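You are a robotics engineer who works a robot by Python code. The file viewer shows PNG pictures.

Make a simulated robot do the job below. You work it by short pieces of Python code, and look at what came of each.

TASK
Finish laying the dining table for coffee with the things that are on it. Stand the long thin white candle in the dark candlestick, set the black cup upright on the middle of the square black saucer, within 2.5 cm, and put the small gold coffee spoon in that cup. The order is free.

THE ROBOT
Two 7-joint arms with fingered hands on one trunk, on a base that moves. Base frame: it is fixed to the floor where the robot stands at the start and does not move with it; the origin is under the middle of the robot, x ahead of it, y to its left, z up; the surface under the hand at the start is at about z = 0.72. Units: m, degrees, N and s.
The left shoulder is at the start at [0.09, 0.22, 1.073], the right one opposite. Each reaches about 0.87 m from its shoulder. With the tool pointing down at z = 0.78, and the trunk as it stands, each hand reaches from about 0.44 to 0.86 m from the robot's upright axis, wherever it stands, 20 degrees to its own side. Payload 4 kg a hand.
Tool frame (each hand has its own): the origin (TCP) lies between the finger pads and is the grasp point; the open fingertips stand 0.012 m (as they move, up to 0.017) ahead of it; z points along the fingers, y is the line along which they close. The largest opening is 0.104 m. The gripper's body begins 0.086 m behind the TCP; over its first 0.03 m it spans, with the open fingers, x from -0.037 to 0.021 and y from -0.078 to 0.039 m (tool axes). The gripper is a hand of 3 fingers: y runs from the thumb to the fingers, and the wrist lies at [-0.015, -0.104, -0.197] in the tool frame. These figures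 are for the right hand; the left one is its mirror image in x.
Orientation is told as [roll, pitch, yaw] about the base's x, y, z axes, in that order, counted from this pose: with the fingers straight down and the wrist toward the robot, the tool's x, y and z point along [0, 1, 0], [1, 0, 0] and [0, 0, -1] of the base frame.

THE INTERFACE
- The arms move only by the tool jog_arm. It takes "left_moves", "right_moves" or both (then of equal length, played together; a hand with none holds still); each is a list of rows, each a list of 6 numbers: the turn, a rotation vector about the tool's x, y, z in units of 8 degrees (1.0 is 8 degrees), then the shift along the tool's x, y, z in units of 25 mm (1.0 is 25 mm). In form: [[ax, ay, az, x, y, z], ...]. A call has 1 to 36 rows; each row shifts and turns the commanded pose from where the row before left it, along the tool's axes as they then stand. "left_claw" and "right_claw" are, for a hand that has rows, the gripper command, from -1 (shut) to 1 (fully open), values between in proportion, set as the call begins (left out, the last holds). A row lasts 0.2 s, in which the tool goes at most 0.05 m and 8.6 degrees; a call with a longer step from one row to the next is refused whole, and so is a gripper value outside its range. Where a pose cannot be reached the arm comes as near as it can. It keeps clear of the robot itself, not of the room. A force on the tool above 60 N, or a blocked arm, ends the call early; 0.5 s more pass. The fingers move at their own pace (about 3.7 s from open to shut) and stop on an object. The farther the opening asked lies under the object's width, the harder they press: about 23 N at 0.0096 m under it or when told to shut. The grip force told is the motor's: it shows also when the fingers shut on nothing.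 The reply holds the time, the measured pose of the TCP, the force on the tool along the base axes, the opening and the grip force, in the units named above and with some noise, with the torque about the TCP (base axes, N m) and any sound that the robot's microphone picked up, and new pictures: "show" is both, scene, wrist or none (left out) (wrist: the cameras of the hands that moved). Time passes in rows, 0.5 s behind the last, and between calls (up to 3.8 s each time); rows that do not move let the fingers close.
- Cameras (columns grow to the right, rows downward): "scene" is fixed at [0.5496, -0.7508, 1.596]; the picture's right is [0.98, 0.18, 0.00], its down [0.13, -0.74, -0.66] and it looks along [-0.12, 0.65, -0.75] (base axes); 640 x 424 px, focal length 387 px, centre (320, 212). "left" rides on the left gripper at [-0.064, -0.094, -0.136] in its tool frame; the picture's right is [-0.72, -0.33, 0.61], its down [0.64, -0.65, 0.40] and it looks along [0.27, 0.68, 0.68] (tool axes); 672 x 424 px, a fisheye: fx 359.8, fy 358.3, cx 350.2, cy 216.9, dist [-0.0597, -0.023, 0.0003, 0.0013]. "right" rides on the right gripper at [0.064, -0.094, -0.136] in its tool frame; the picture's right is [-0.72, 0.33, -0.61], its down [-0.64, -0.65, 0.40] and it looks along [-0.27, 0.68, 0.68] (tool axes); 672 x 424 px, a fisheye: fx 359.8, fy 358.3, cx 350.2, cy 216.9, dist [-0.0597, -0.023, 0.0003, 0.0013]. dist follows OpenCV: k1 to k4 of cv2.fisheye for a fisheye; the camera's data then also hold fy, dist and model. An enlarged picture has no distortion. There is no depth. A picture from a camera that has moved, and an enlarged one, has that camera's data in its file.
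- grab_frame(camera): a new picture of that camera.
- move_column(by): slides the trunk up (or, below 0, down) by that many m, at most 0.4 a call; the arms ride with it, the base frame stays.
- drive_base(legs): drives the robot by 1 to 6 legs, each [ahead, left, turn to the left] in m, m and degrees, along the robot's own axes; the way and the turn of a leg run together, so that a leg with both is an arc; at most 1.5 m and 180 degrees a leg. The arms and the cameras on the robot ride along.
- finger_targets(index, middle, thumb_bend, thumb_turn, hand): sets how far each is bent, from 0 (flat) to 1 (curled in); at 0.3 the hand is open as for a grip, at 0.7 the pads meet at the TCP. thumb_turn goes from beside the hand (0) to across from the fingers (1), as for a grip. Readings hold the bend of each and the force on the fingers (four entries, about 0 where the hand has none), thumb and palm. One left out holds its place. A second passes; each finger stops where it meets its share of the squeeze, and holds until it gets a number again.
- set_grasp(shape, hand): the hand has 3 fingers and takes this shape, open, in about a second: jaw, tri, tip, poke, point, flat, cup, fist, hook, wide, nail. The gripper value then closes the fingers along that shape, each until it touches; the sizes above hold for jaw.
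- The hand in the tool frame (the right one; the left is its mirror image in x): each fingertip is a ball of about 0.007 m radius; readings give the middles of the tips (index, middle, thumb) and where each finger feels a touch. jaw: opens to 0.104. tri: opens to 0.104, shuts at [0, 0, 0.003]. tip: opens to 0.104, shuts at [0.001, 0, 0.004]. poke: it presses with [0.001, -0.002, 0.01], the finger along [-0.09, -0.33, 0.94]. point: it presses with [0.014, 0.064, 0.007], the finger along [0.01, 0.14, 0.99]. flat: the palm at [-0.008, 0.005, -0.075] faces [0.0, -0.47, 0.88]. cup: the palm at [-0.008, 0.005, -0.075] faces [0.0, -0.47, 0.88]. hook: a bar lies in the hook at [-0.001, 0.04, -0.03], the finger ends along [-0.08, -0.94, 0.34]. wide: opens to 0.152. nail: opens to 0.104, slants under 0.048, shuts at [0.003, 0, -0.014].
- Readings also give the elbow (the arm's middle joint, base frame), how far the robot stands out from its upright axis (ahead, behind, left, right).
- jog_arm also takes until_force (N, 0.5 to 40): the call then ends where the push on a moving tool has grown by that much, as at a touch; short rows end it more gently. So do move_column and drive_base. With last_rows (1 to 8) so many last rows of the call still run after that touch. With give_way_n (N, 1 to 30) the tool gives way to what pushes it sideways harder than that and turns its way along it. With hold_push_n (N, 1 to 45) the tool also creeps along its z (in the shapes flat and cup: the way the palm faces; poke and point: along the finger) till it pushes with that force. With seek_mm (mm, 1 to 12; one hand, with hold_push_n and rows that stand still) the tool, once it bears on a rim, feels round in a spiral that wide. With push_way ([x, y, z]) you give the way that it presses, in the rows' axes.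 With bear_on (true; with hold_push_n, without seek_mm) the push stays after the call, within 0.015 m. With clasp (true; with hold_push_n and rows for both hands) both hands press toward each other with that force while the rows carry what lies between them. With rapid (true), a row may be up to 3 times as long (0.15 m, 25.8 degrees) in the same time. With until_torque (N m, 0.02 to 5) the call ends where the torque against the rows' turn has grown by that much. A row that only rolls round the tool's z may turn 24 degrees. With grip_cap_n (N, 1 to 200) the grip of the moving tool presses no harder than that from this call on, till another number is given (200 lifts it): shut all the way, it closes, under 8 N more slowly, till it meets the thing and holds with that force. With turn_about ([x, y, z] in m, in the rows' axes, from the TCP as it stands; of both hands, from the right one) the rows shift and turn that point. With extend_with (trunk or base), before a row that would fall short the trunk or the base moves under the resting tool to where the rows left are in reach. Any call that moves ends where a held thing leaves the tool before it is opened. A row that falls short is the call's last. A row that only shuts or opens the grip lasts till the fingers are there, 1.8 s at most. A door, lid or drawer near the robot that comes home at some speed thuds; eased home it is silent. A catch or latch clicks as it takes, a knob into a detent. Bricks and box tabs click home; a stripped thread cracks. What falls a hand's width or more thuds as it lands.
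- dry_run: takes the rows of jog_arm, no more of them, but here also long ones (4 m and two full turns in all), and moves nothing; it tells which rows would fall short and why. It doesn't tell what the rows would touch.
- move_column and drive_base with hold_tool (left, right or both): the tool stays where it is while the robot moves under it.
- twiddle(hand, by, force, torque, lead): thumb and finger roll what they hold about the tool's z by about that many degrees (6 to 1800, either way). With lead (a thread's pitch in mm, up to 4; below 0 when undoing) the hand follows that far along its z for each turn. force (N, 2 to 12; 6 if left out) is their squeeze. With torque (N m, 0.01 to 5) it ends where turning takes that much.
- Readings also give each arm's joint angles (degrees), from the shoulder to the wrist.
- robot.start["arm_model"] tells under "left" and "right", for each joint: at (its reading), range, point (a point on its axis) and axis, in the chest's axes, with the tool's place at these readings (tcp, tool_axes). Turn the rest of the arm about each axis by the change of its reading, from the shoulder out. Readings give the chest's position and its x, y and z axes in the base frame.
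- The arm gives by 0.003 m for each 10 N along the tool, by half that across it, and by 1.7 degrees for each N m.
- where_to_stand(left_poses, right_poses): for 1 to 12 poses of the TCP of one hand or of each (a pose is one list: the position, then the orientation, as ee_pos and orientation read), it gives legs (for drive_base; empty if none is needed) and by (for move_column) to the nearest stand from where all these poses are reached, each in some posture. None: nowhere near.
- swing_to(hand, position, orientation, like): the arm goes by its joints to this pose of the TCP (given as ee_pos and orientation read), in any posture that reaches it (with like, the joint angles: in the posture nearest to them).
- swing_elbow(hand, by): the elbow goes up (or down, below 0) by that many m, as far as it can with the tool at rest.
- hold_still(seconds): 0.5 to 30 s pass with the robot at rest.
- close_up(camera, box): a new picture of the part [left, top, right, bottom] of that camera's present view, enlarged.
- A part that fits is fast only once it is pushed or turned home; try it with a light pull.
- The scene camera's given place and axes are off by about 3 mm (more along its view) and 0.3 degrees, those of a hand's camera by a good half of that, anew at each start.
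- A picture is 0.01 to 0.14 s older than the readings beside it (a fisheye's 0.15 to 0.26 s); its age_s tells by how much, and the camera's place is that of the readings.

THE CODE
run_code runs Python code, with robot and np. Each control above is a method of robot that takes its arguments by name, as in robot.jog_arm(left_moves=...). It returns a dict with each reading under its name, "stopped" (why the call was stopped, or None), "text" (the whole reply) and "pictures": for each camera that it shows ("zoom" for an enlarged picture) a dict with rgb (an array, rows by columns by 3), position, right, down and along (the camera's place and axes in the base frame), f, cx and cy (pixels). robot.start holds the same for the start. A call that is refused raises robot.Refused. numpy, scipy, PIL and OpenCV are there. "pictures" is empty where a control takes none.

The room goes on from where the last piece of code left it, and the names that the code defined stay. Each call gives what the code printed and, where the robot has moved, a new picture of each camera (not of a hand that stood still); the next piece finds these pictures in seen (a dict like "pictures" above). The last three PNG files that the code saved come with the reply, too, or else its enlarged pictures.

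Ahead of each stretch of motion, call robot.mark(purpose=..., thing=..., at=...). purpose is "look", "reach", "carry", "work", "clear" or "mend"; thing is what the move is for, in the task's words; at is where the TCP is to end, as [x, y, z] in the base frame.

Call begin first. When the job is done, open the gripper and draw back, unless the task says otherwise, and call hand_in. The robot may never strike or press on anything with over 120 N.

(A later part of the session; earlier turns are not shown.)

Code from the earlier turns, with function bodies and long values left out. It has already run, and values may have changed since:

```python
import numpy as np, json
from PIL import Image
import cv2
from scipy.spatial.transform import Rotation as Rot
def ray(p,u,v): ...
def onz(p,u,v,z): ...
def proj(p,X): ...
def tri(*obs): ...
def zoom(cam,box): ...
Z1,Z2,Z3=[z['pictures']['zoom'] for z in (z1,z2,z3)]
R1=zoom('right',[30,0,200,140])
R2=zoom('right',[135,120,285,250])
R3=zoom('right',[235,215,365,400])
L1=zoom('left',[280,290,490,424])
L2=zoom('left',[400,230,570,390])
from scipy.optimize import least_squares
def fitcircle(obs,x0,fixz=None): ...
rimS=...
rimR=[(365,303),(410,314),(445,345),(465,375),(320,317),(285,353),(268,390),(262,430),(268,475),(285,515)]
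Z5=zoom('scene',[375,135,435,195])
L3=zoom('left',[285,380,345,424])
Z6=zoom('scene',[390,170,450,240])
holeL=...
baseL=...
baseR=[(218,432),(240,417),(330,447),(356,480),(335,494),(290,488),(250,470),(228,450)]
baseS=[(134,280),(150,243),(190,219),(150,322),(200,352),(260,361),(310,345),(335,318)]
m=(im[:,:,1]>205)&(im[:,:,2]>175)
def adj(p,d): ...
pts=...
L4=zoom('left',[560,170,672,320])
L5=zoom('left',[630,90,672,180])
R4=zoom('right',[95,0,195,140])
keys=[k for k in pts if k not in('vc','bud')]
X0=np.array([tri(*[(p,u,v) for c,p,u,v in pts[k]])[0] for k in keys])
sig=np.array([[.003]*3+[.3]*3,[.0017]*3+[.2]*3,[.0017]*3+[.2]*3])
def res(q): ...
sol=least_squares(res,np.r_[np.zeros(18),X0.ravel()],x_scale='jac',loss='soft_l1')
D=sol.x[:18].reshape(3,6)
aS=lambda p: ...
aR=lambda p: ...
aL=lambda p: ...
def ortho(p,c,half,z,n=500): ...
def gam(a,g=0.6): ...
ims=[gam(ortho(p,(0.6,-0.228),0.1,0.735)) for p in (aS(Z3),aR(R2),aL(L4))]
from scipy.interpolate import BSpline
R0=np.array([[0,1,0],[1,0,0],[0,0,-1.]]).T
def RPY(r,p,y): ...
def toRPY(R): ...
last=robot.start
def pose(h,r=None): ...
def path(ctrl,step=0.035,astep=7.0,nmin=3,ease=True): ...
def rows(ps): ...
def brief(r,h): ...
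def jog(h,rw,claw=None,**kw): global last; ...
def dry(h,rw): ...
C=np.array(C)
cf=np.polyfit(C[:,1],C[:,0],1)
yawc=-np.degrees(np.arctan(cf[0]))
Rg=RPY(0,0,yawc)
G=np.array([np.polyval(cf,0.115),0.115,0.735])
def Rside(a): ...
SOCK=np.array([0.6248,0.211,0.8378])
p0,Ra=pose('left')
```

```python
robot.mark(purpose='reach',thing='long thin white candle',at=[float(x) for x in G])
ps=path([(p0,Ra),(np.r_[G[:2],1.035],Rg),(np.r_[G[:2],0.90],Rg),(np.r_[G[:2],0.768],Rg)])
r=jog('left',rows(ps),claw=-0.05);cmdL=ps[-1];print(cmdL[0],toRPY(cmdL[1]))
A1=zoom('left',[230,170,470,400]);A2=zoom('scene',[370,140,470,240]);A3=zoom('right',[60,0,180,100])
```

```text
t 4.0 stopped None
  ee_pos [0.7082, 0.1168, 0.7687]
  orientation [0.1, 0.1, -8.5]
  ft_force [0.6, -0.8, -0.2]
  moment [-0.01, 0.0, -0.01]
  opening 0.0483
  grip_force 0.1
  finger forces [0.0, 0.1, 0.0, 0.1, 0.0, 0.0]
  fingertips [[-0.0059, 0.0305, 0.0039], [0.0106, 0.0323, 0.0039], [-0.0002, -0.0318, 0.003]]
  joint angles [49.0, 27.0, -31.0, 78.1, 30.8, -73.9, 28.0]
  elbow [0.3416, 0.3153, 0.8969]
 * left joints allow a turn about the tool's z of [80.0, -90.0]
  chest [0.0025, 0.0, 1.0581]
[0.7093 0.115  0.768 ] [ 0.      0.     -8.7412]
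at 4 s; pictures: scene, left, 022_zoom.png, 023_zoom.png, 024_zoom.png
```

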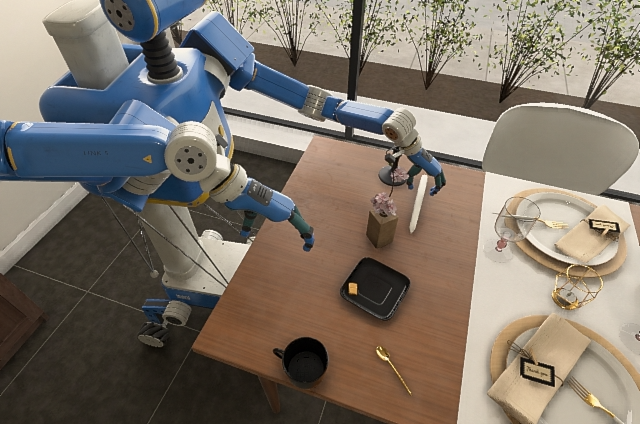

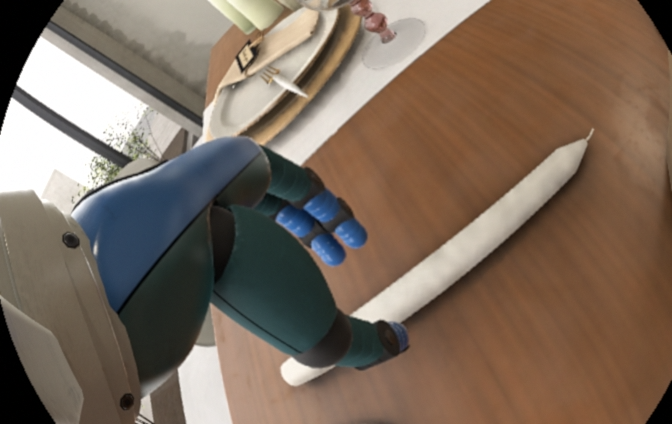

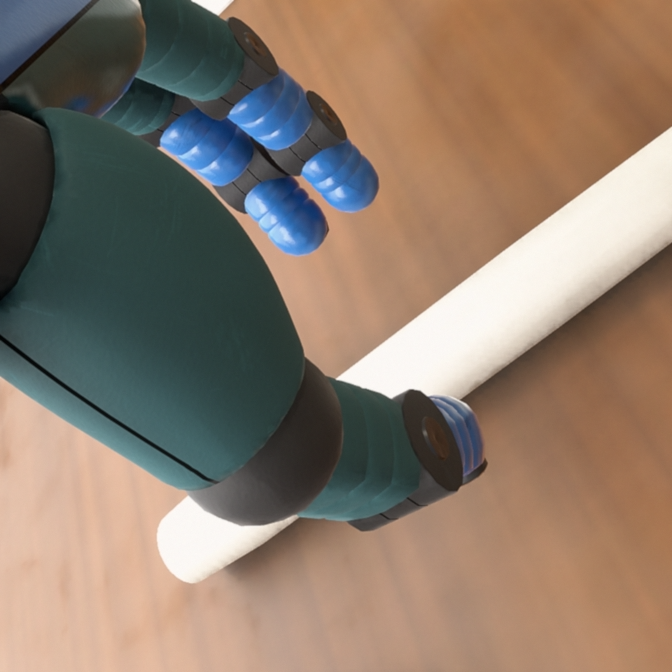

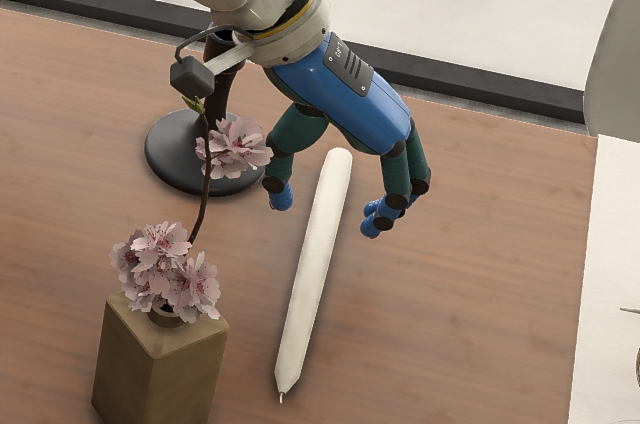

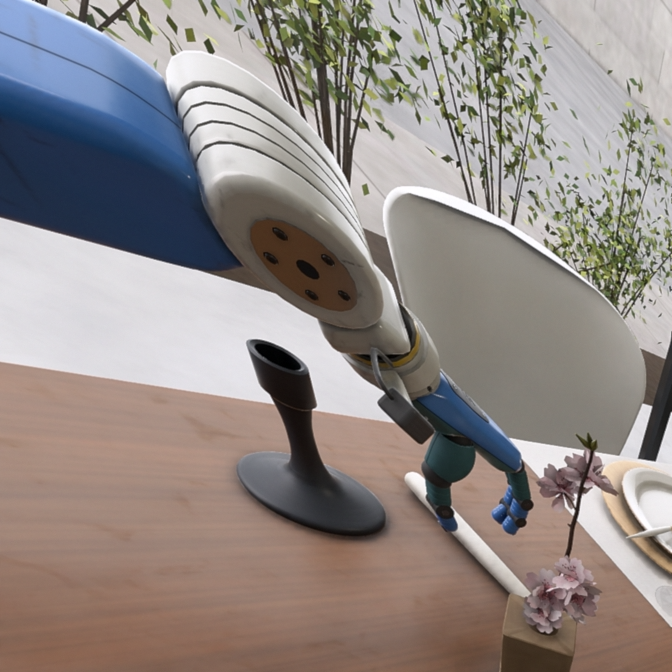

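```python
A4=zoom('left',[520,100,630,200])
for u,v in ((672,132),(340,377),(672,250),(470,395),(200,582),(185,498)):
    X=onz(aL(A1),u,v,0.727);print(X,X[0]-np.polyval(cf,X[1]))
print(tri((aS(Z6),266,379),(aL(L2),221,250),(aL(seen['left']),586,140)))
```

```text
[0.7121 0.0456 0.727 ] 0.013506358661704687
[0.7307 0.1482 0.727 ] 0.01636607770482379
[0.692  0.0654 0.727 ] -0.009667558901838569
[0.701  0.1217 0.727 ] -0.009255717027927046
[0.7174 0.2133 0.727 ] -0.007020534515556953
[0.74   0.2088 0.727 ] 0.01630064819442545
(array([ 0.6866, -0.0281,  0.7299]), [0.0012, 0.0025, 0.002])
at 4 s; pictures: 026_zoom.png
```

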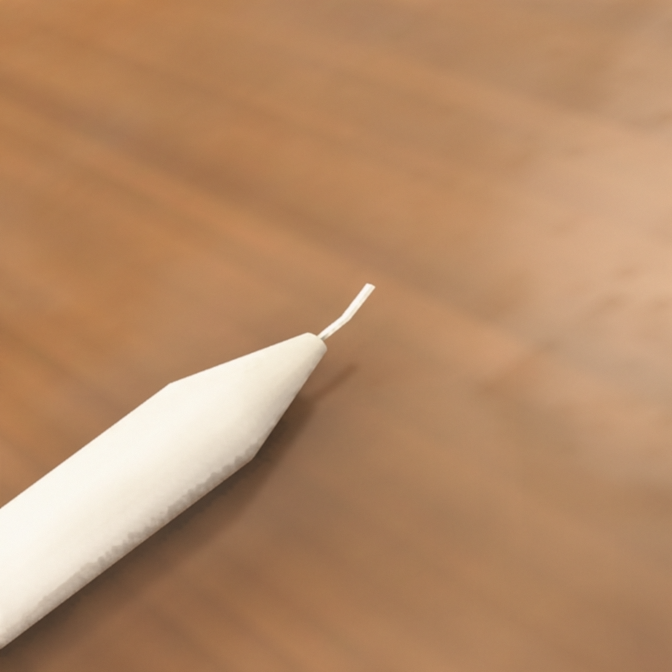

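```python
print(tri((aS(Z6),264,393),(aL(L2),238,234),(aL(A4),371,286)), tri((L2,238,234),(A4,371,286)))
Gg=np.array([G[0]+0.001,G[1],0.7315])
robot.mark(purpose='reach',thing='long thin white candle',at=[float(x) for x in Gg])
ps=path([cmdL,(Gg,Rg)],step=0.008)
r=jog('left',rows(ps),until_force=3);cmdL=ps[-1]
```

```text
(array([ 0.6866, -0.0379,  0.7308]), [0.001, 0.0011, 0.0015]) (array([ 0.6873, -0.037 ,  0.7329]), [0.0009, 0.0009])
t 6.1 stopped None
  ee_pos [0.7103, 0.116, 0.7335]
  orientation [0.1, 0.1, -8.5]
  ft_force [0.6, 0.7, 0.4]
  moment [-0.03, 0.01, 0.03]
  opening 0.0483
  grip_force 0.1
  finger forces [0.0, 0.1, 0.1, 0.0, 0.1, 0.0]
  fingertips [[-0.0059, 0.0305, 0.0039], [0.0106, 0.0323, 0.0039], [-0.0002, -0.0318, 0.003]]
  joint angles [47.0, 25.6, -32.1, 75.0, 29.1, -69.4, 27.6]
  elbow [0.3347, 0.3123, 0.8854]
 * left joints allow a turn about the tool's z of [70.0, -90.0]
  chest [0.0026, -0.0001, 1.0581]
at 6 s; pictures: scene, left
```

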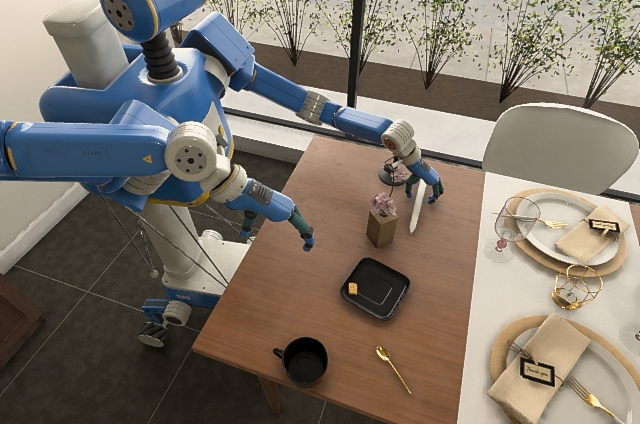

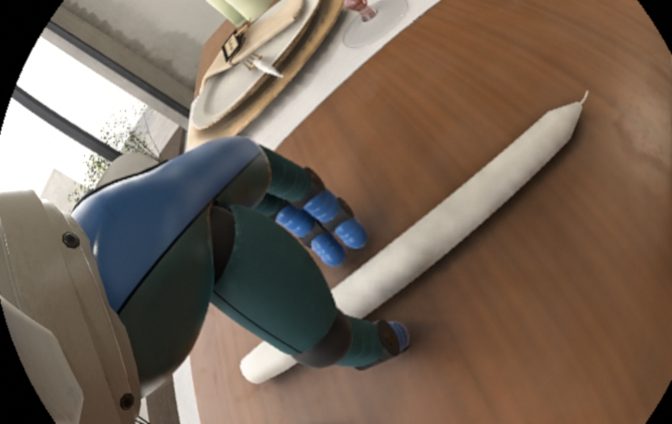

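```python
A5=zoom('left',[520,60,630,160]);A6=zoom('left',[230,170,470,400]);A7=zoom('scene',[395,170,455,220])
print(A5['position'],A4['position'])
```

```text
[0.6064 0.0668 0.8692] [0.6063 0.0657 0.9062]
at 6 s; pictures: 029_zoom.png, 030_zoom.png, 031_zoom.png
```

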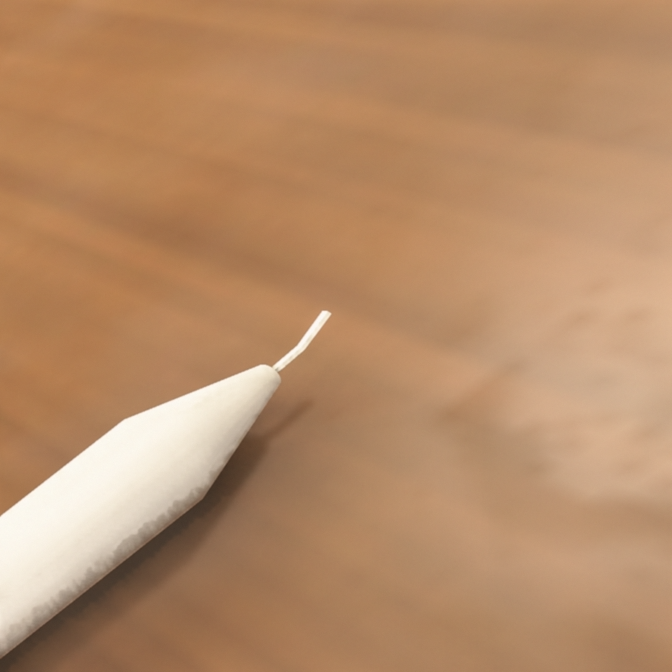

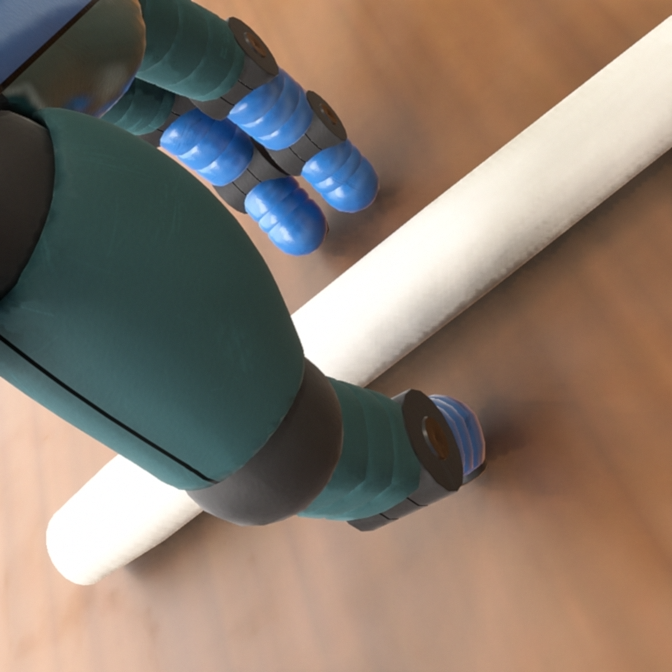

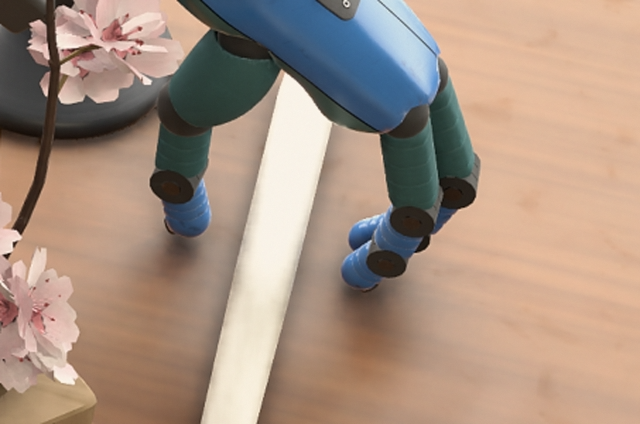

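```python
def linedist(p,u,v,a,d):
    o,e=ray(p,u,v);n=np.cross(e,d);n/=np.linalg.norm(n)
    t=np.linalg.lstsq(np.c_[d,-e],o-a,rcond=None)[0][0]
    return abs((o-a)@n),t
obs=[(A1,[(672,132),(340,377),(672,250),(470,395)]),(A6,[(672,16),(292,315),(672,148),(366,387),(118,456),(203,511)]),(A4,[(168,384),(255,458)]),(A5,[(124,419),(205,496)])]
for f in (aL,lambda p:p):
    def rs(q):
        d=np.array([q[2],1,0.015]);d/=np.linalg.norm(d);a=np.array([q[0],0.115,q[1]]);o=[]
        for p,pp in obs:
            for u,v in pp:
                s,t=linedist(f(p),u,v,a,d);o.append(s-q[3]-q[4]*t)
        return o
    s=least_squares(rs,[0.71,0.729,0.15,0.0105,0.015]);print(s.x,np.abs(s.fun).max())
    print(tri((f(A4),371,286),(f(A5),327,313)))
```

```text
[0.725  0.703  0.1485 0.012  0.0131] 0.0010388996299493447
(array([ 0.7017, -0.0561,  0.7015]), [0.0003, 0.0003])
[0.726  0.7025 0.1469 0.012  0.0131] 0.0010371594182413519
(array([ 0.7028, -0.0559,  0.7013]), [0.0003, 0.0003])
at 6 s; pictures: none, as the robot has not moved
```

```python
def meanpose(h,n=16):
    P=[];Rs=[]
    for i in range(n):
        p=robot.grab_frame(camera=h)['pictures'][h]
        P.append(p['position']);Rs.append(np.c_[p['right'],p['down'],p['along']])
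    return np.mean(P,0),Rot.from_matrix(np.array(Rs)).mean().as_matrix(),np.std(P,0)
rw=[[0,0,0,0,0,0.001/0.025]]+[[0]*6]*6
r=jog('left',rw,claw=-1,grip_cap_n=20);cmdL=(cmdL[0]-[0,0,0.001],cmdL[1])
print(r['text'])
```

```text
t 8.0 stopped None
  ee_pos [0.71, 0.1163, 0.733]
  orientation [0.1, 0.1, -8.5]
  ft_force [-0.2, 0.7, -0.7]
  moment [-0.01, 0.0, -0.03]
  opening 0.0148
  grip_force 20.0
  finger forces [7.7, 5.7, 0.0, 0.1, 13.3, 0.1]
  fingertips [[-0.0064, 0.0136, 0.0041], [0.0114, 0.0143, 0.0039], [0.0006, -0.0159, 0.0038]]
  joint angles [46.9, 25.6, -32.1, 75.1, 29.1, -69.4, 27.7]
  elbow [0.3362, 0.3109, 0.885]
 * left_mean force [-0.34, -0.13, -0.13]
 * left_touch [[-0.0065, 0.0089, 0.0042], [0.011, 0.0085, 0.0038], [0.0003, -0.0117, 0.0032]]
 * right_mean force [0.09, 0.03, 0.07]
 * left joints allow a turn about the tool's z of [70.0, -90.0]
  chest [0.0026, 0.0, 1.0581]
clock: 8.0
left_ee_pos: [0.71, 0.1163, 0.733]
left_orientation: [0.1, 0.1, -8.5]
left_ft_force: [-0.2, 0.7, -0.7]
left_mean force: [-0.34, -0.13, -0.13]
left_moment: [-0.01, 0.0, -0.03]
left_opening: 0.0148
left_grip_force: 20.0
left_shape: jaw
left_bend: [0.66, 0.65, 0.63, 1.0]
left_finger forces: [7.7, 5.7, 0.0, 0.1, 13.3, 0.1]
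left_fingertips: [[-0.0064, 0.0136, 0.0041], [0.0114, 0.0143, 0.0039], [0.0006, -0.0159, 0.0038]]
left_touch: [[-0.0065, 0.0089, 0.0042], [0.011, 0.0085, 0.0038], [0.0003, -0.0117, 0.0032]]
left_joint angles: [46.9, 25.6, -32.1, 75.1, 29.1, -69.4, 27.7]
left_elbow: [0.3362, 0.3109, 0.885]
right_ee_pos: [0.3961, -0.3406, 1.0398]
right_orientation: [0.0, 0.1, 0.0]
right_ft_force: [0.3, 0.3, -0.2]
right_mean force: [0.09, 0.03, 0.07]
right_moment: [0.01, 0.02, 0.01]
right_opening: 0.1038
right_grip_force: 0.1
right_shape: jaw
right_bend: [0.3, 0.3, 0.3, 0.97]
right_finger forces: [0.1, 0.0, 0.1, 0.0, 0.0, 0.0]
right_fingertips: [[0.0059, 0.058, 0.0034], [-0.0111, 0.0588, 0.004], [0.0006, -0.0593, 0.002]]
right_joint angles: [47.0, 140.5, -32.7, 135.3, 117.8, -46.8, 29.0]
right_elbow: [-0.0152, -0.4479, 1.2704]
left joints allow a turn about the tool's z of: [70.0, -90.0]
trunk travel left (down, up): [-0.473, 0.467]
robot x, y, heading: [-0.0005, 0.0014, 0.1]
stands out: [0.764, 0.306, 0.391, 0.528]
chest position: [0.0026, 0.0, 1.0581]
chest axes: [[1.0, 0.0, -0.0021], [0.0, 1.0, 0.0009], [0.0021, -0.0009, 1.0]]
at 8 s; pictures: scene, left
```

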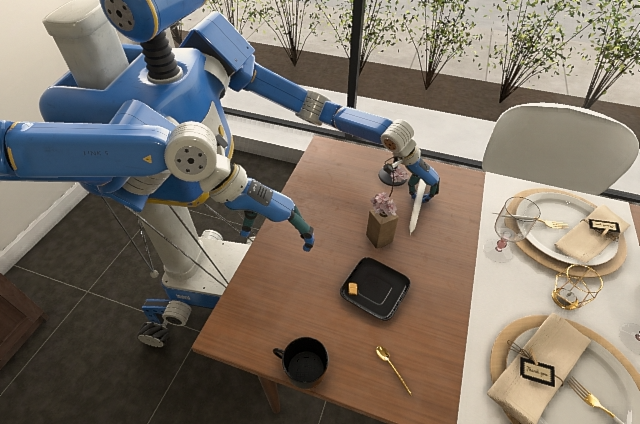

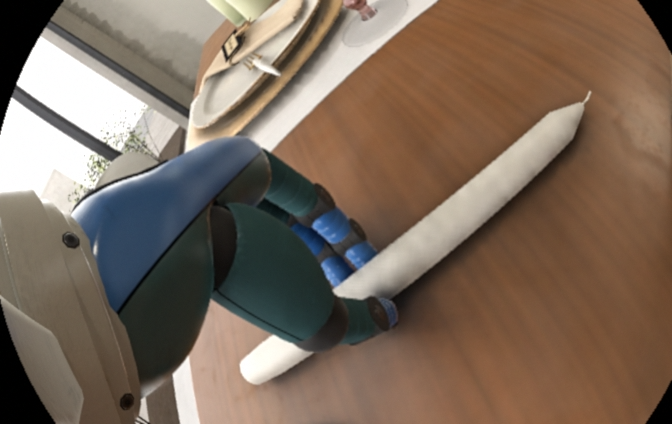

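```python
def slerp(A,B,t): return A@Rot.from_rotvec(t*Rot.from_matrix(A.T@B).as_rotvec()).as_matrix()
Ri=Rside(75)
butt_t=np.array([0.102,-0.0015,0.003])
T1=SOCK+[0,0,0.02]-Ri@butt_t
g=cmdL[0]
ps=path([cmdL,(g+[0.003,0,0.10],Rg),(np.array([0.705,0.14,0.94]),slerp(Rg,Ri,0.4)),(np.array([0.655,0.195,0.985]),slerp(Rg,Ri,0.97)),(T1,Ri)],step=0.03,astep=6.5)
def segd(p,a,b):
    a=np.array(a);b=np.array(b);t=np.clip((p-a)@(b-a)/((b-a)@(b-a)),0,1);return np.linalg.norm(p-a-t*(b-a))
for p,R in ps:
    cand=[p+R@[x,0,0.004] for x in np.linspace(-0.155,0.102,30)]
    hand=[p+R@(np.array([0.015,-0.104,-0.197])*t+np.array([0.008,0.01,-0.06])*(1-t)) for t in np.linspace(0,1,10)]+[p+R@[-0.064,-0.094,-0.136]]
    st=lambda P:min(segd(x,[.625,.211,.72],[.625,.211,.838]) for x in P)
    fl=lambda P:min(segd(x,[.6,-.06,.72],[.615,-.05,1.0]) for x in P)
    print(p,np.round([cand[-1][2],st(cand),st(hand),fl(cand),fl(hand)],3))
dry('left',rows(ps))
```

```text
[0.7103 0.115  0.7305] [0.726 0.099 0.088 0.089 0.121]
[0.7106 0.115  0.7424] [0.738 0.099 0.093 0.088 0.12 ]
[0.7111 0.1154 0.7661] [0.761 0.1   0.103 0.088 0.121]
[0.7115 0.1166 0.7958] [0.788 0.099 0.115 0.087 0.125]
[0.7114 0.1187 0.8254] [0.812 0.098 0.128 0.087 0.132]
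[0.7108 0.122  0.8549] [0.833 0.096 0.139 0.087 0.144]
[0.7095 0.1263 0.88  ] [0.848 0.094 0.148 0.089 0.163]
[0.7078 0.1308 0.8984] [0.856 0.093 0.154 0.092 0.185]
[0.7051 0.1358 0.9138] [0.861 0.09  0.158 0.095 0.206]
[0.7016 0.1412 0.9268] [0.865 0.086 0.16  0.102 0.227]
[0.6974 0.147  0.9378] [0.868 0.082 0.161 0.116 0.247]
[0.6926 0.153  0.947 ] [0.869 0.077 0.161 0.135 0.266]
[0.6872 0.1594 0.9548] [0.87  0.071 0.16  0.156 0.274]
[0.6814 0.1659 0.9612] [0.871 0.066 0.158 0.177 0.281]
[0.6751 0.1728 0.9664] [0.871 0.06  0.155 0.196 0.288]
[0.6677 0.1803 0.9706] [0.872 0.055 0.152 0.214 0.296]
[0.6585 0.1889 0.973 ] [0.872 0.048 0.147 0.23  0.303]
[0.6458 0.1996 0.9717] [0.87  0.039 0.141 0.245 0.313]
[0.6324 0.2096 0.9651] [0.863 0.027 0.134 0.256 0.322]
[0.6255 0.2143 0.9598] [0.858 0.02  0.131 0.261 0.326]
every row is in reach
left fingertips at the last pose, as now bent (base frame): [[0.638, 0.216, 0.967], [0.639, 0.216, 0.95], [0.61, 0.209, 0.961]]
at 8 s; pictures: scene
```

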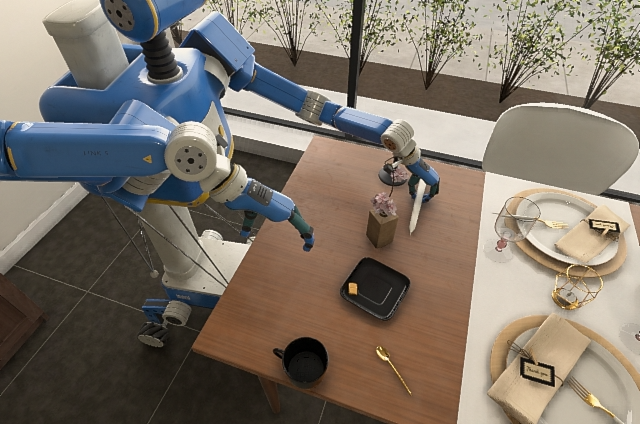

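```python
robot.mark(purpose='carry',thing='long thin white candle',at=[float(x) for x in T1])
r=jog('left',rows(ps));cmdL=ps[-1];print(cmdL[0],toRPY(Ri))
```

```text
t 12.2 stopped None
  ee_pos [0.6244, 0.2164, 0.9618]
  orientation [-90.2, -0.1, 14.9]
  ft_force [0.2, 0.3, -0.4]
  moment [-0.02, 0.0, 0.0]
  opening 0.0135
  grip_force 20.0
  finger forces [11.2, 7.8, 0.0, 0.1, 19.1, 0.1]
  fingertips [[-0.0064, 0.0136, 0.0041], [0.0105, 0.0131, 0.0034], [-0.0009, -0.0164, 0.0017]]
  joint angles [18.7, 15.8, 20.7, 104.6, 74.8, -59.6, 43.9]
  elbow [0.2062, 0.3142, 0.7798]
 * left_touch [[-0.0063, 0.0086, 0.0037], [0.0102, 0.0094, 0.0047], [-0.0013, -0.0111, 0.0029]]
 * left joints allow a turn about the tool's z of [130.0, -170.0]
  chest [0.0007, -0.0003, 1.0577]
[0.6255 0.2143 0.9598] [-90.   0.  15.]
at 12 s; pictures: scene, left
```

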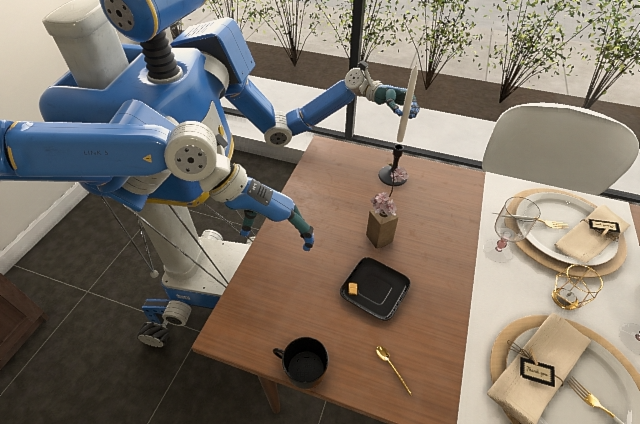

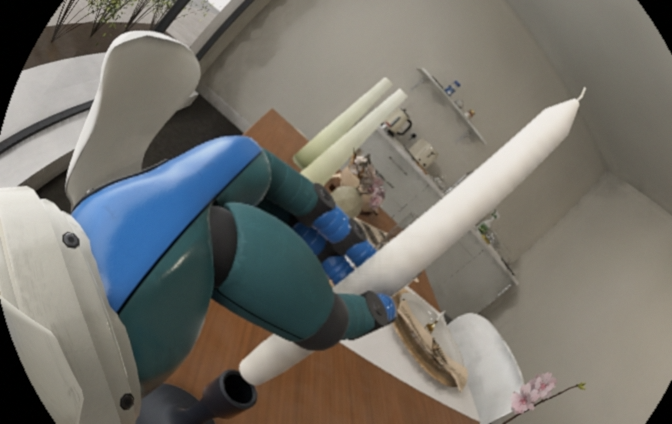

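```python
B1=zoom('left',[200,320,310,424]);B2=zoom('scene',[375,100,435,165]);B3=zoom('right',[55,0,115,40])
```

```text
at 12 s; pictures: 038_zoom.png, 039_zoom.png, 040_zoom.png
```

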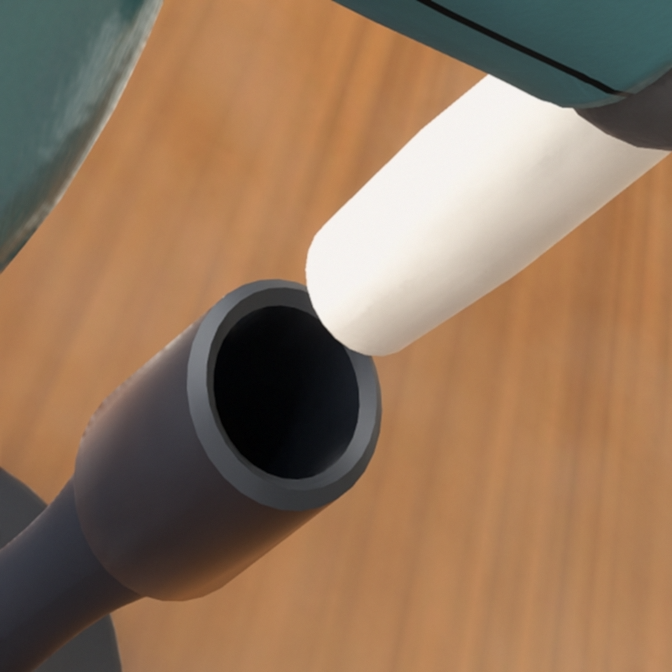

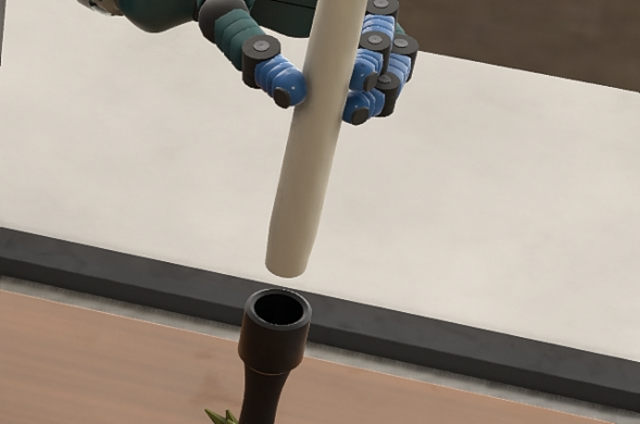

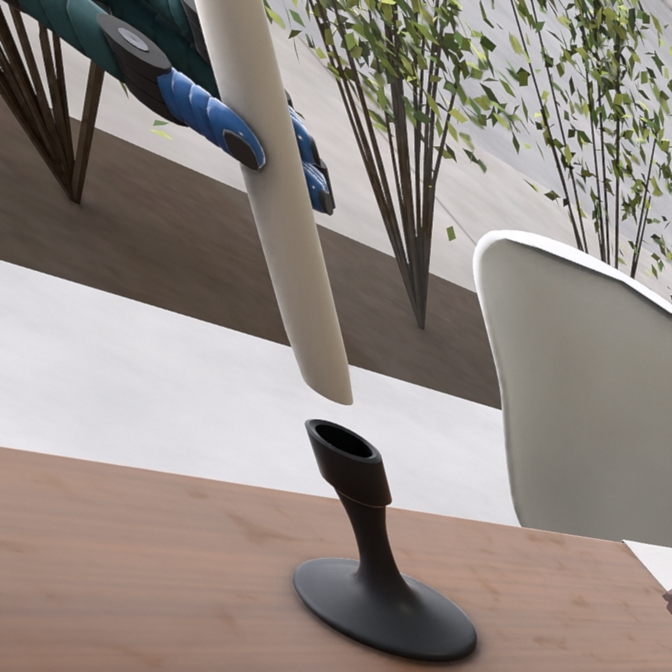

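```python
B4=zoom('left',[520,60,630,160]);B5=zoom('scene',[385,48,445,113]);B6=zoom('right',[30,0,200,140])
```

```text
at 12 s; pictures: 041_zoom.png, 042_zoom.png, 043_zoom.png
```

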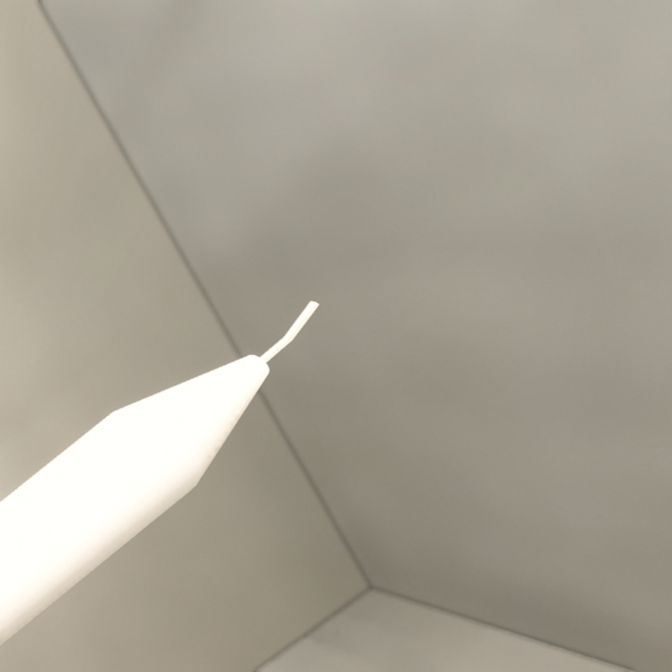

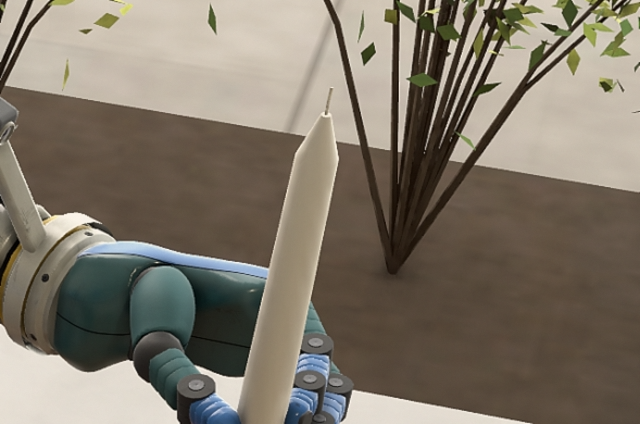

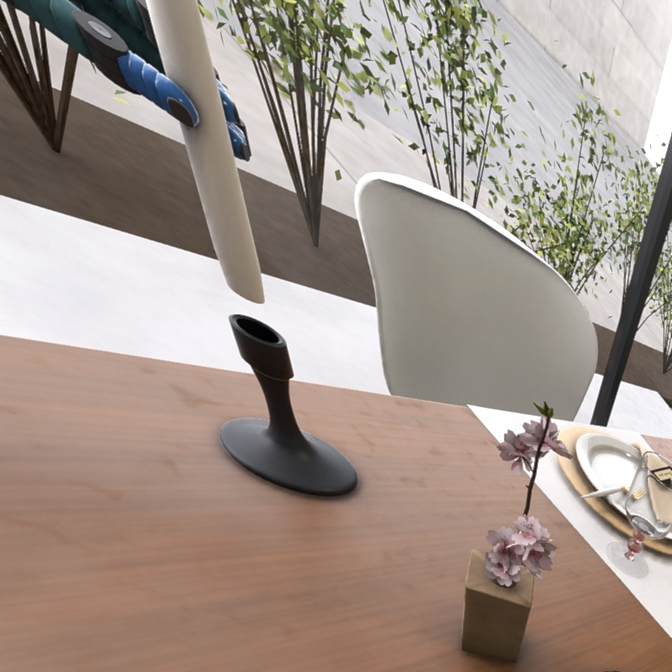

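```python
hB1=[(214,385),(222,345),(245,317),(280,305),(352,362),(359,400),(350,440),(325,470),(292,479),(255,467),(225,430)]
c,e=fitcircle([(aL(B1),hB1)],[.625,.211,.012],SOCK[2]);print('hole from left',c,e)
def shift(p,d): q=dict(p);q['position']=np.array(p['position'])+d;return q
def aim(p,u,v,X):
    o,d=ray(p,u,v);return shift(p,(X-o)-d*((X-o)@d))
b1=shift(aL(B1),np.r_[SOCK[:2]-c[:2],0]);b2=aim(aS(B2),279,308.5,SOCK);b3=aim(aR(B3),344,440.5,SOCK)
print(b2['position']-aS(B2)['position'],b3['position']-aR(B3)['position'])
fb,e=fitcircle([(b1,[(312,240),(306,265),(308,295),(320,322),(340,344),(365,354),(390,354)]),(b2,[(266,264),(272,274),(286,278),(299,275),(305,268)]),(b3,[(303,380),(315,392),(335,402),(352,404)])],[.625,.211,.009,.858]);print('butt',fb,e)
print(tri((b2,285.5,265),(b3,328,389)))
top,e=tri((shift(aL(B4),np.r_[SOCK[:2]-c[:2],0]),260,362),(aS(B5),326,114));print('top',top,e)
print('wick',tri((aL(B4),315,302),(aS(B5),331,88)))
print('mid',tri((b2,(291+340)/2,125),(b3,(245+303)/2,175)), tri((b2,(319+367)/2,0),(b3,(195+263)/2,0)))
B=np.array([fb[0],fb[1],fb[3]]);ax=(top-B)/np.linalg.norm(top-B);print(ax,np.linalg.norm(top-B))
```

```text
hole from left [0.6238 0.2049 0.0119] 0.00020436671384570747
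[0.0009 0.0001 0.0002] [-0.0015  0.001  -0.0001]
butt [0.6256 0.2155 0.0094 0.8607] 0.002256670018709798
(array([0.6236, 0.21  , 0.8647]), [0.0005, 0.0005])
top [0.626  0.2171 1.1037] [0.003, 0.003]
wick (array([0.6258, 0.2133, 1.1148]), [0.0017, 0.0017])
mid (array([0.6227, 0.2012, 0.9516]), [0.0039, 0.0039]) (array([0.6263, 0.2098, 1.0024]), [0.0014, 0.0014])
[0.0016 0.0066 1.    ] 0.24298149031912755
at 12 s; pictures: none, as the robot has not moved
```

```python
def avgzoom(cam,box,n=10):
    zs=[zoom(cam,box) for i in range(n)];q=dict(zs[-1])
    q['position']=np.mean([z['position'] for z in zs],0)
    R=Rot.from_matrix(np.array([np.c_[z['right'],z['down'],z['along']] for z in zs])).mean().as_matrix()
    q['right'],q['down'],q['along']=R.T
    print('std',np.std([z['position'] for z in zs],0))
    return q
B1a=avgzoom('left',[200,320,310,424],5);print(B1a['position'],B1['position'],B4['position'])
for z in (0.838,0.840,0.841,0.842,0.844):
    print(z,fitcircle([(B1a,hB1)],[.625,.211,.012],z)[0],fitcircle([(L3,holeL)],[.625,.211,.012],z)[0],onz(B3,344,440.5,z),onz(R1,255,329,z),onz(B2,279,308.5,z))
```

```text
std [0. 0. 0.]
[0.4966 0.3233 1.0261] [0.4966 0.3233 1.0261] [0.4966 0.3233 1.0261]
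0.838 [0.6248 0.2053 0.0119] [0.6256 0.211  0.0117] [0.6268 0.2109 0.838 ] [0.6248 0.2115 0.838 ] [0.6221 0.2051 0.838 ]
0.84 [0.6235 0.2065 0.0118] [0.6249 0.2091 0.0116] [0.6249 0.208  0.84  ] [0.6229 0.2086 0.84  ] [0.6219 0.2026 0.84  ]
0.841 [0.6228 0.2072 0.0117] [0.6246 0.2082 0.0116] [0.6239 0.2066 0.841 ] [0.622  0.2071 0.841 ] [0.6218 0.2013 0.841 ]
0.842 [0.6221 0.2078 0.0116] [0.6243 0.2073 0.0115] [0.6229 0.2051 0.842 ] [0.621  0.2057 0.842 ] [0.6217 0.2001 0.842 ]
0.844 [0.6208 0.209  0.0115] [0.6236 0.2054 0.0115] [0.621  0.2023 0.844 ] [0.6191 0.2028 0.844 ] [0.6215 0.1976 0.844 ]
at 12 s; pictures: 046_zoom.png, 047_zoom.png, 048_zoom.png
```

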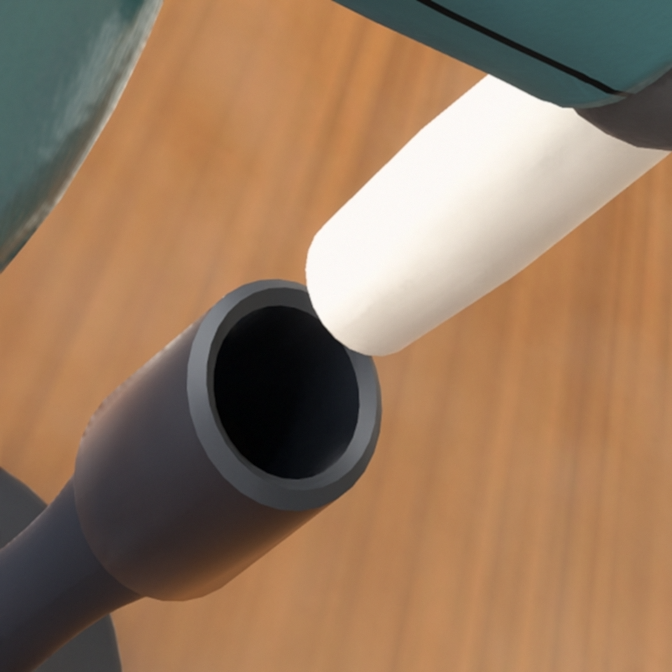

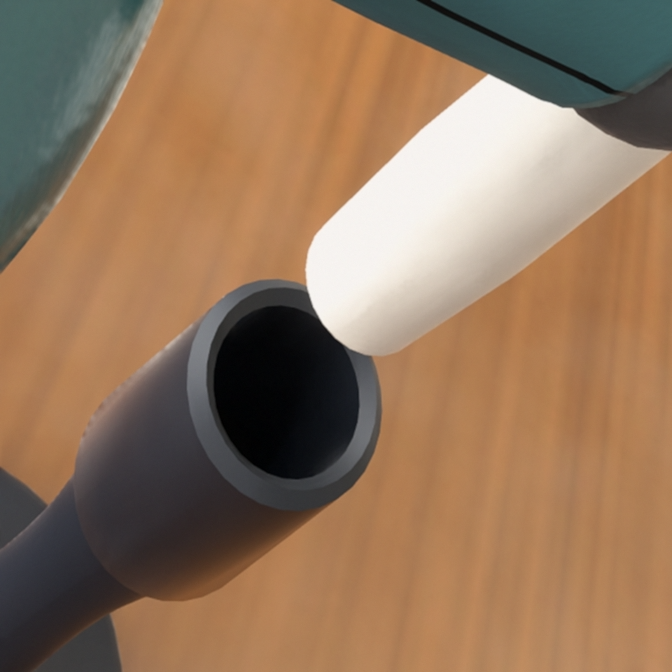

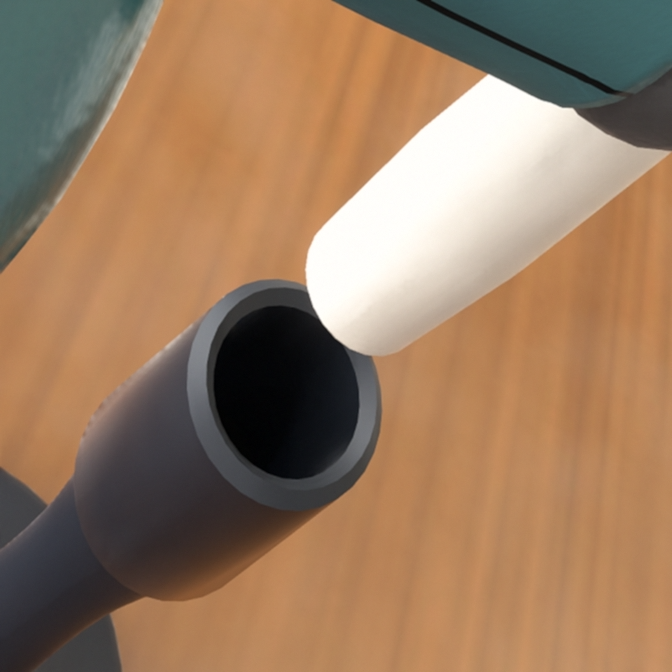

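```python
SOCK=np.array([0.6228,0.2072,0.841])
b1=B1;b2=aim(aS(B2),279,308.5,SOCK);b3=aim(B3,344,440.5,SOCK)
def outline(p,mask,box):
    cs,_=cv2.findContours(mask.astype(np.uint8),cv2.RETR_LIST,cv2.CHAIN_APPROX_NONE)
    c=max(cs,key=len)[:,0];return c[(c[:,0]>=box[0])&(c[:,0]<=box[2])&(c[:,1]>=box[1])&(c[:,1]<=box[3])]
o1=outline(B1,(B1['rgb'][:,:,2]>135)&(B1['rgb'][:,:,0]>170),[300,245,385,360])[::6]
for z in (0.858,0.861,0.864,0.867,0.870):
    print(z,fitcircle([(b1,o1)],[.625,.211,.009],z),fitcircle([(b2,[(266,264),(272,274),(286,278),(299,275),(305,268)])],[.625,.211,.009],z)[0],onz(b3,328,389,z))
def crop(p,box,s,circ=[]):
    a=cv2.resize(p['rgb'][box[1]:box[3],box[0]:box[2]],None,fx=s,fy=s,interpolation=cv2.INTER_CUBIC)
    for c,r in circ:
        t=np.linspace(0,2*np.pi,40);uv=proj(p,np.array(c)+r*np.c_[np.cos(t),np.sin(t),0*t])
        for u,v in (uv-box[:2]+0.5)*s-0.5: cv2.circle(a,(int(round(u)),int(round(v))),1,(255,0,0),-1)
    return a
cc=[(SOCK,0.0117),((0.6222,0.2085,0.8665),0.0086)]
Image.fromarray(np.hstack([crop(b1,[170,200,470,500],2,cc),crop(b2,[230,240,330,340],6,cc),crop(b3,[280,350,400,470],5,cc)])).save('o.png')
```

```text
0.858 (array([0.6289, 0.2083, 0.0097]), np.float64(9.590515500447483e-05)) [0.6225 0.2175 0.009 ] [0.6321 0.2223 0.858 ]
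0.861 (array([0.6266, 0.2103, 0.0095]), np.float64(9.419380760809087e-05)) [0.6222 0.2136 0.009 ] [0.629  0.2177 0.861 ]
0.864 (array([0.6242, 0.2124, 0.0094]), np.float64(9.248205178125427e-05)) [0.6219 0.2096 0.0089] [0.6259 0.213  0.864 ]
0.867 (array([0.6218, 0.2144, 0.0092]), np.float64(9.077036614307463e-05)) [0.6216 0.2057 0.0089] [0.6228 0.2083 0.867 ]
0.87 (array([0.6195, 0.2165, 0.009 ]), np.float64(8.905879426741176e-05)) [0.6213 0.2018 0.0088] [0.6197 0.2036 0.87  ]
at 12 s; pictures: o.png
```

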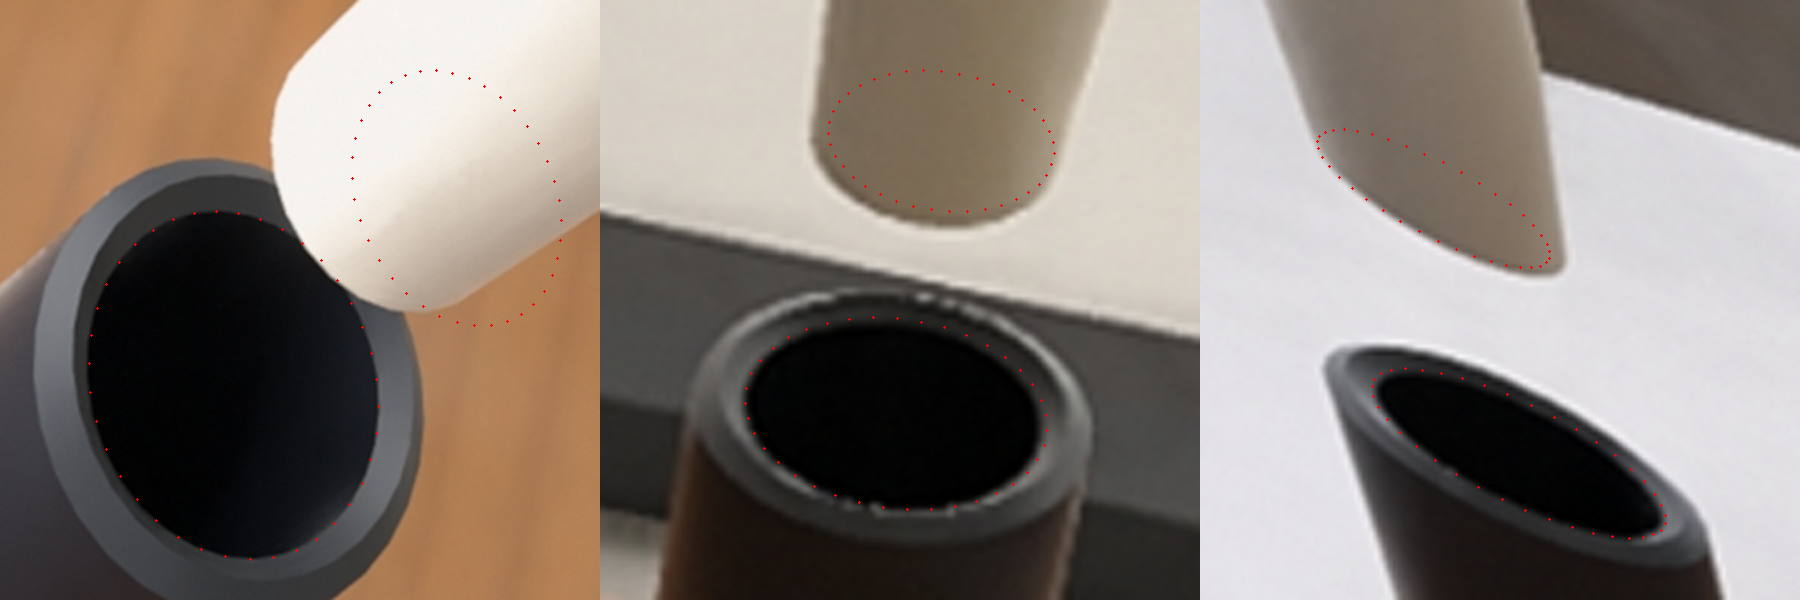

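```python
T2=cmdL[0]+[-0.0012,-0.0052,-0.018]
robot.mark(purpose='carry',thing='long thin white candle',at=[float(x) for x in T2-[0,0,0.033]])
ps=path([cmdL,(T2+[0,0,0.008],Ri),(T2,Ri)],step=0.008)
r=jog('left',rows(ps));cmdL=ps[-1];print(cmdL[0])
```

```text
t 13.3 stopped None
  ee_pos [0.623, 0.2121, 0.9438]
  orientation [-90.1, -0.1, 14.9]
  ft_force [0.1, -0.1, -0.3]
  moment [0.0, -0.01, -0.01]
  opening 0.0135
  grip_force 20.1
  finger forces [11.2, 7.8, 0.1, 0.1, 19.0, 0.1]
  fingertips [[-0.0064, 0.0136, 0.0041], [0.0105, 0.0131, 0.0034], [-0.0009, -0.0164, 0.0017]]
  joint angles [17.3, 14.5, 20.0, 103.9, 75.4, -58.6, 41.1]
  elbow [0.1975, 0.3085, 0.7732]
 * left_touch [[-0.0066, 0.0091, 0.0045], [0.0097, 0.0091, 0.0045], [-0.0008, -0.0107, 0.0025]]
 * left joints allow a turn about the tool's z of [130.0, -170.0]
  chest [0.0008, -0.0004, 1.0577]
[0.6243 0.2091 0.9418]
at 13 s; pictures: scene, left
```

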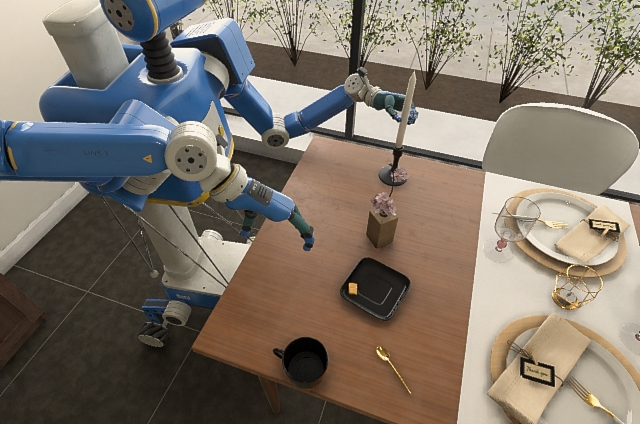

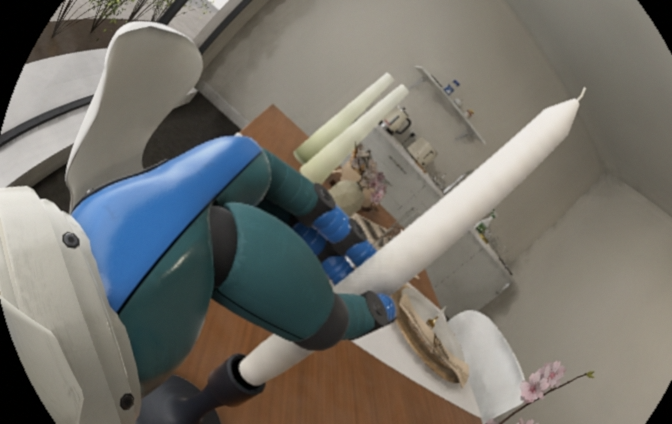

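```python
C1=zoom('left',[200,320,310,424]);C2=zoom('scene',[375,100,435,165]);C3=zoom('right',[55,0,115,40]);print(C1['position']-B1['position'])
```

```text
[ 0.0008 -0.0056 -0.0173]
at 13 s; pictures: 051_zoom.png, 052_zoom.png, 053_zoom.png
```

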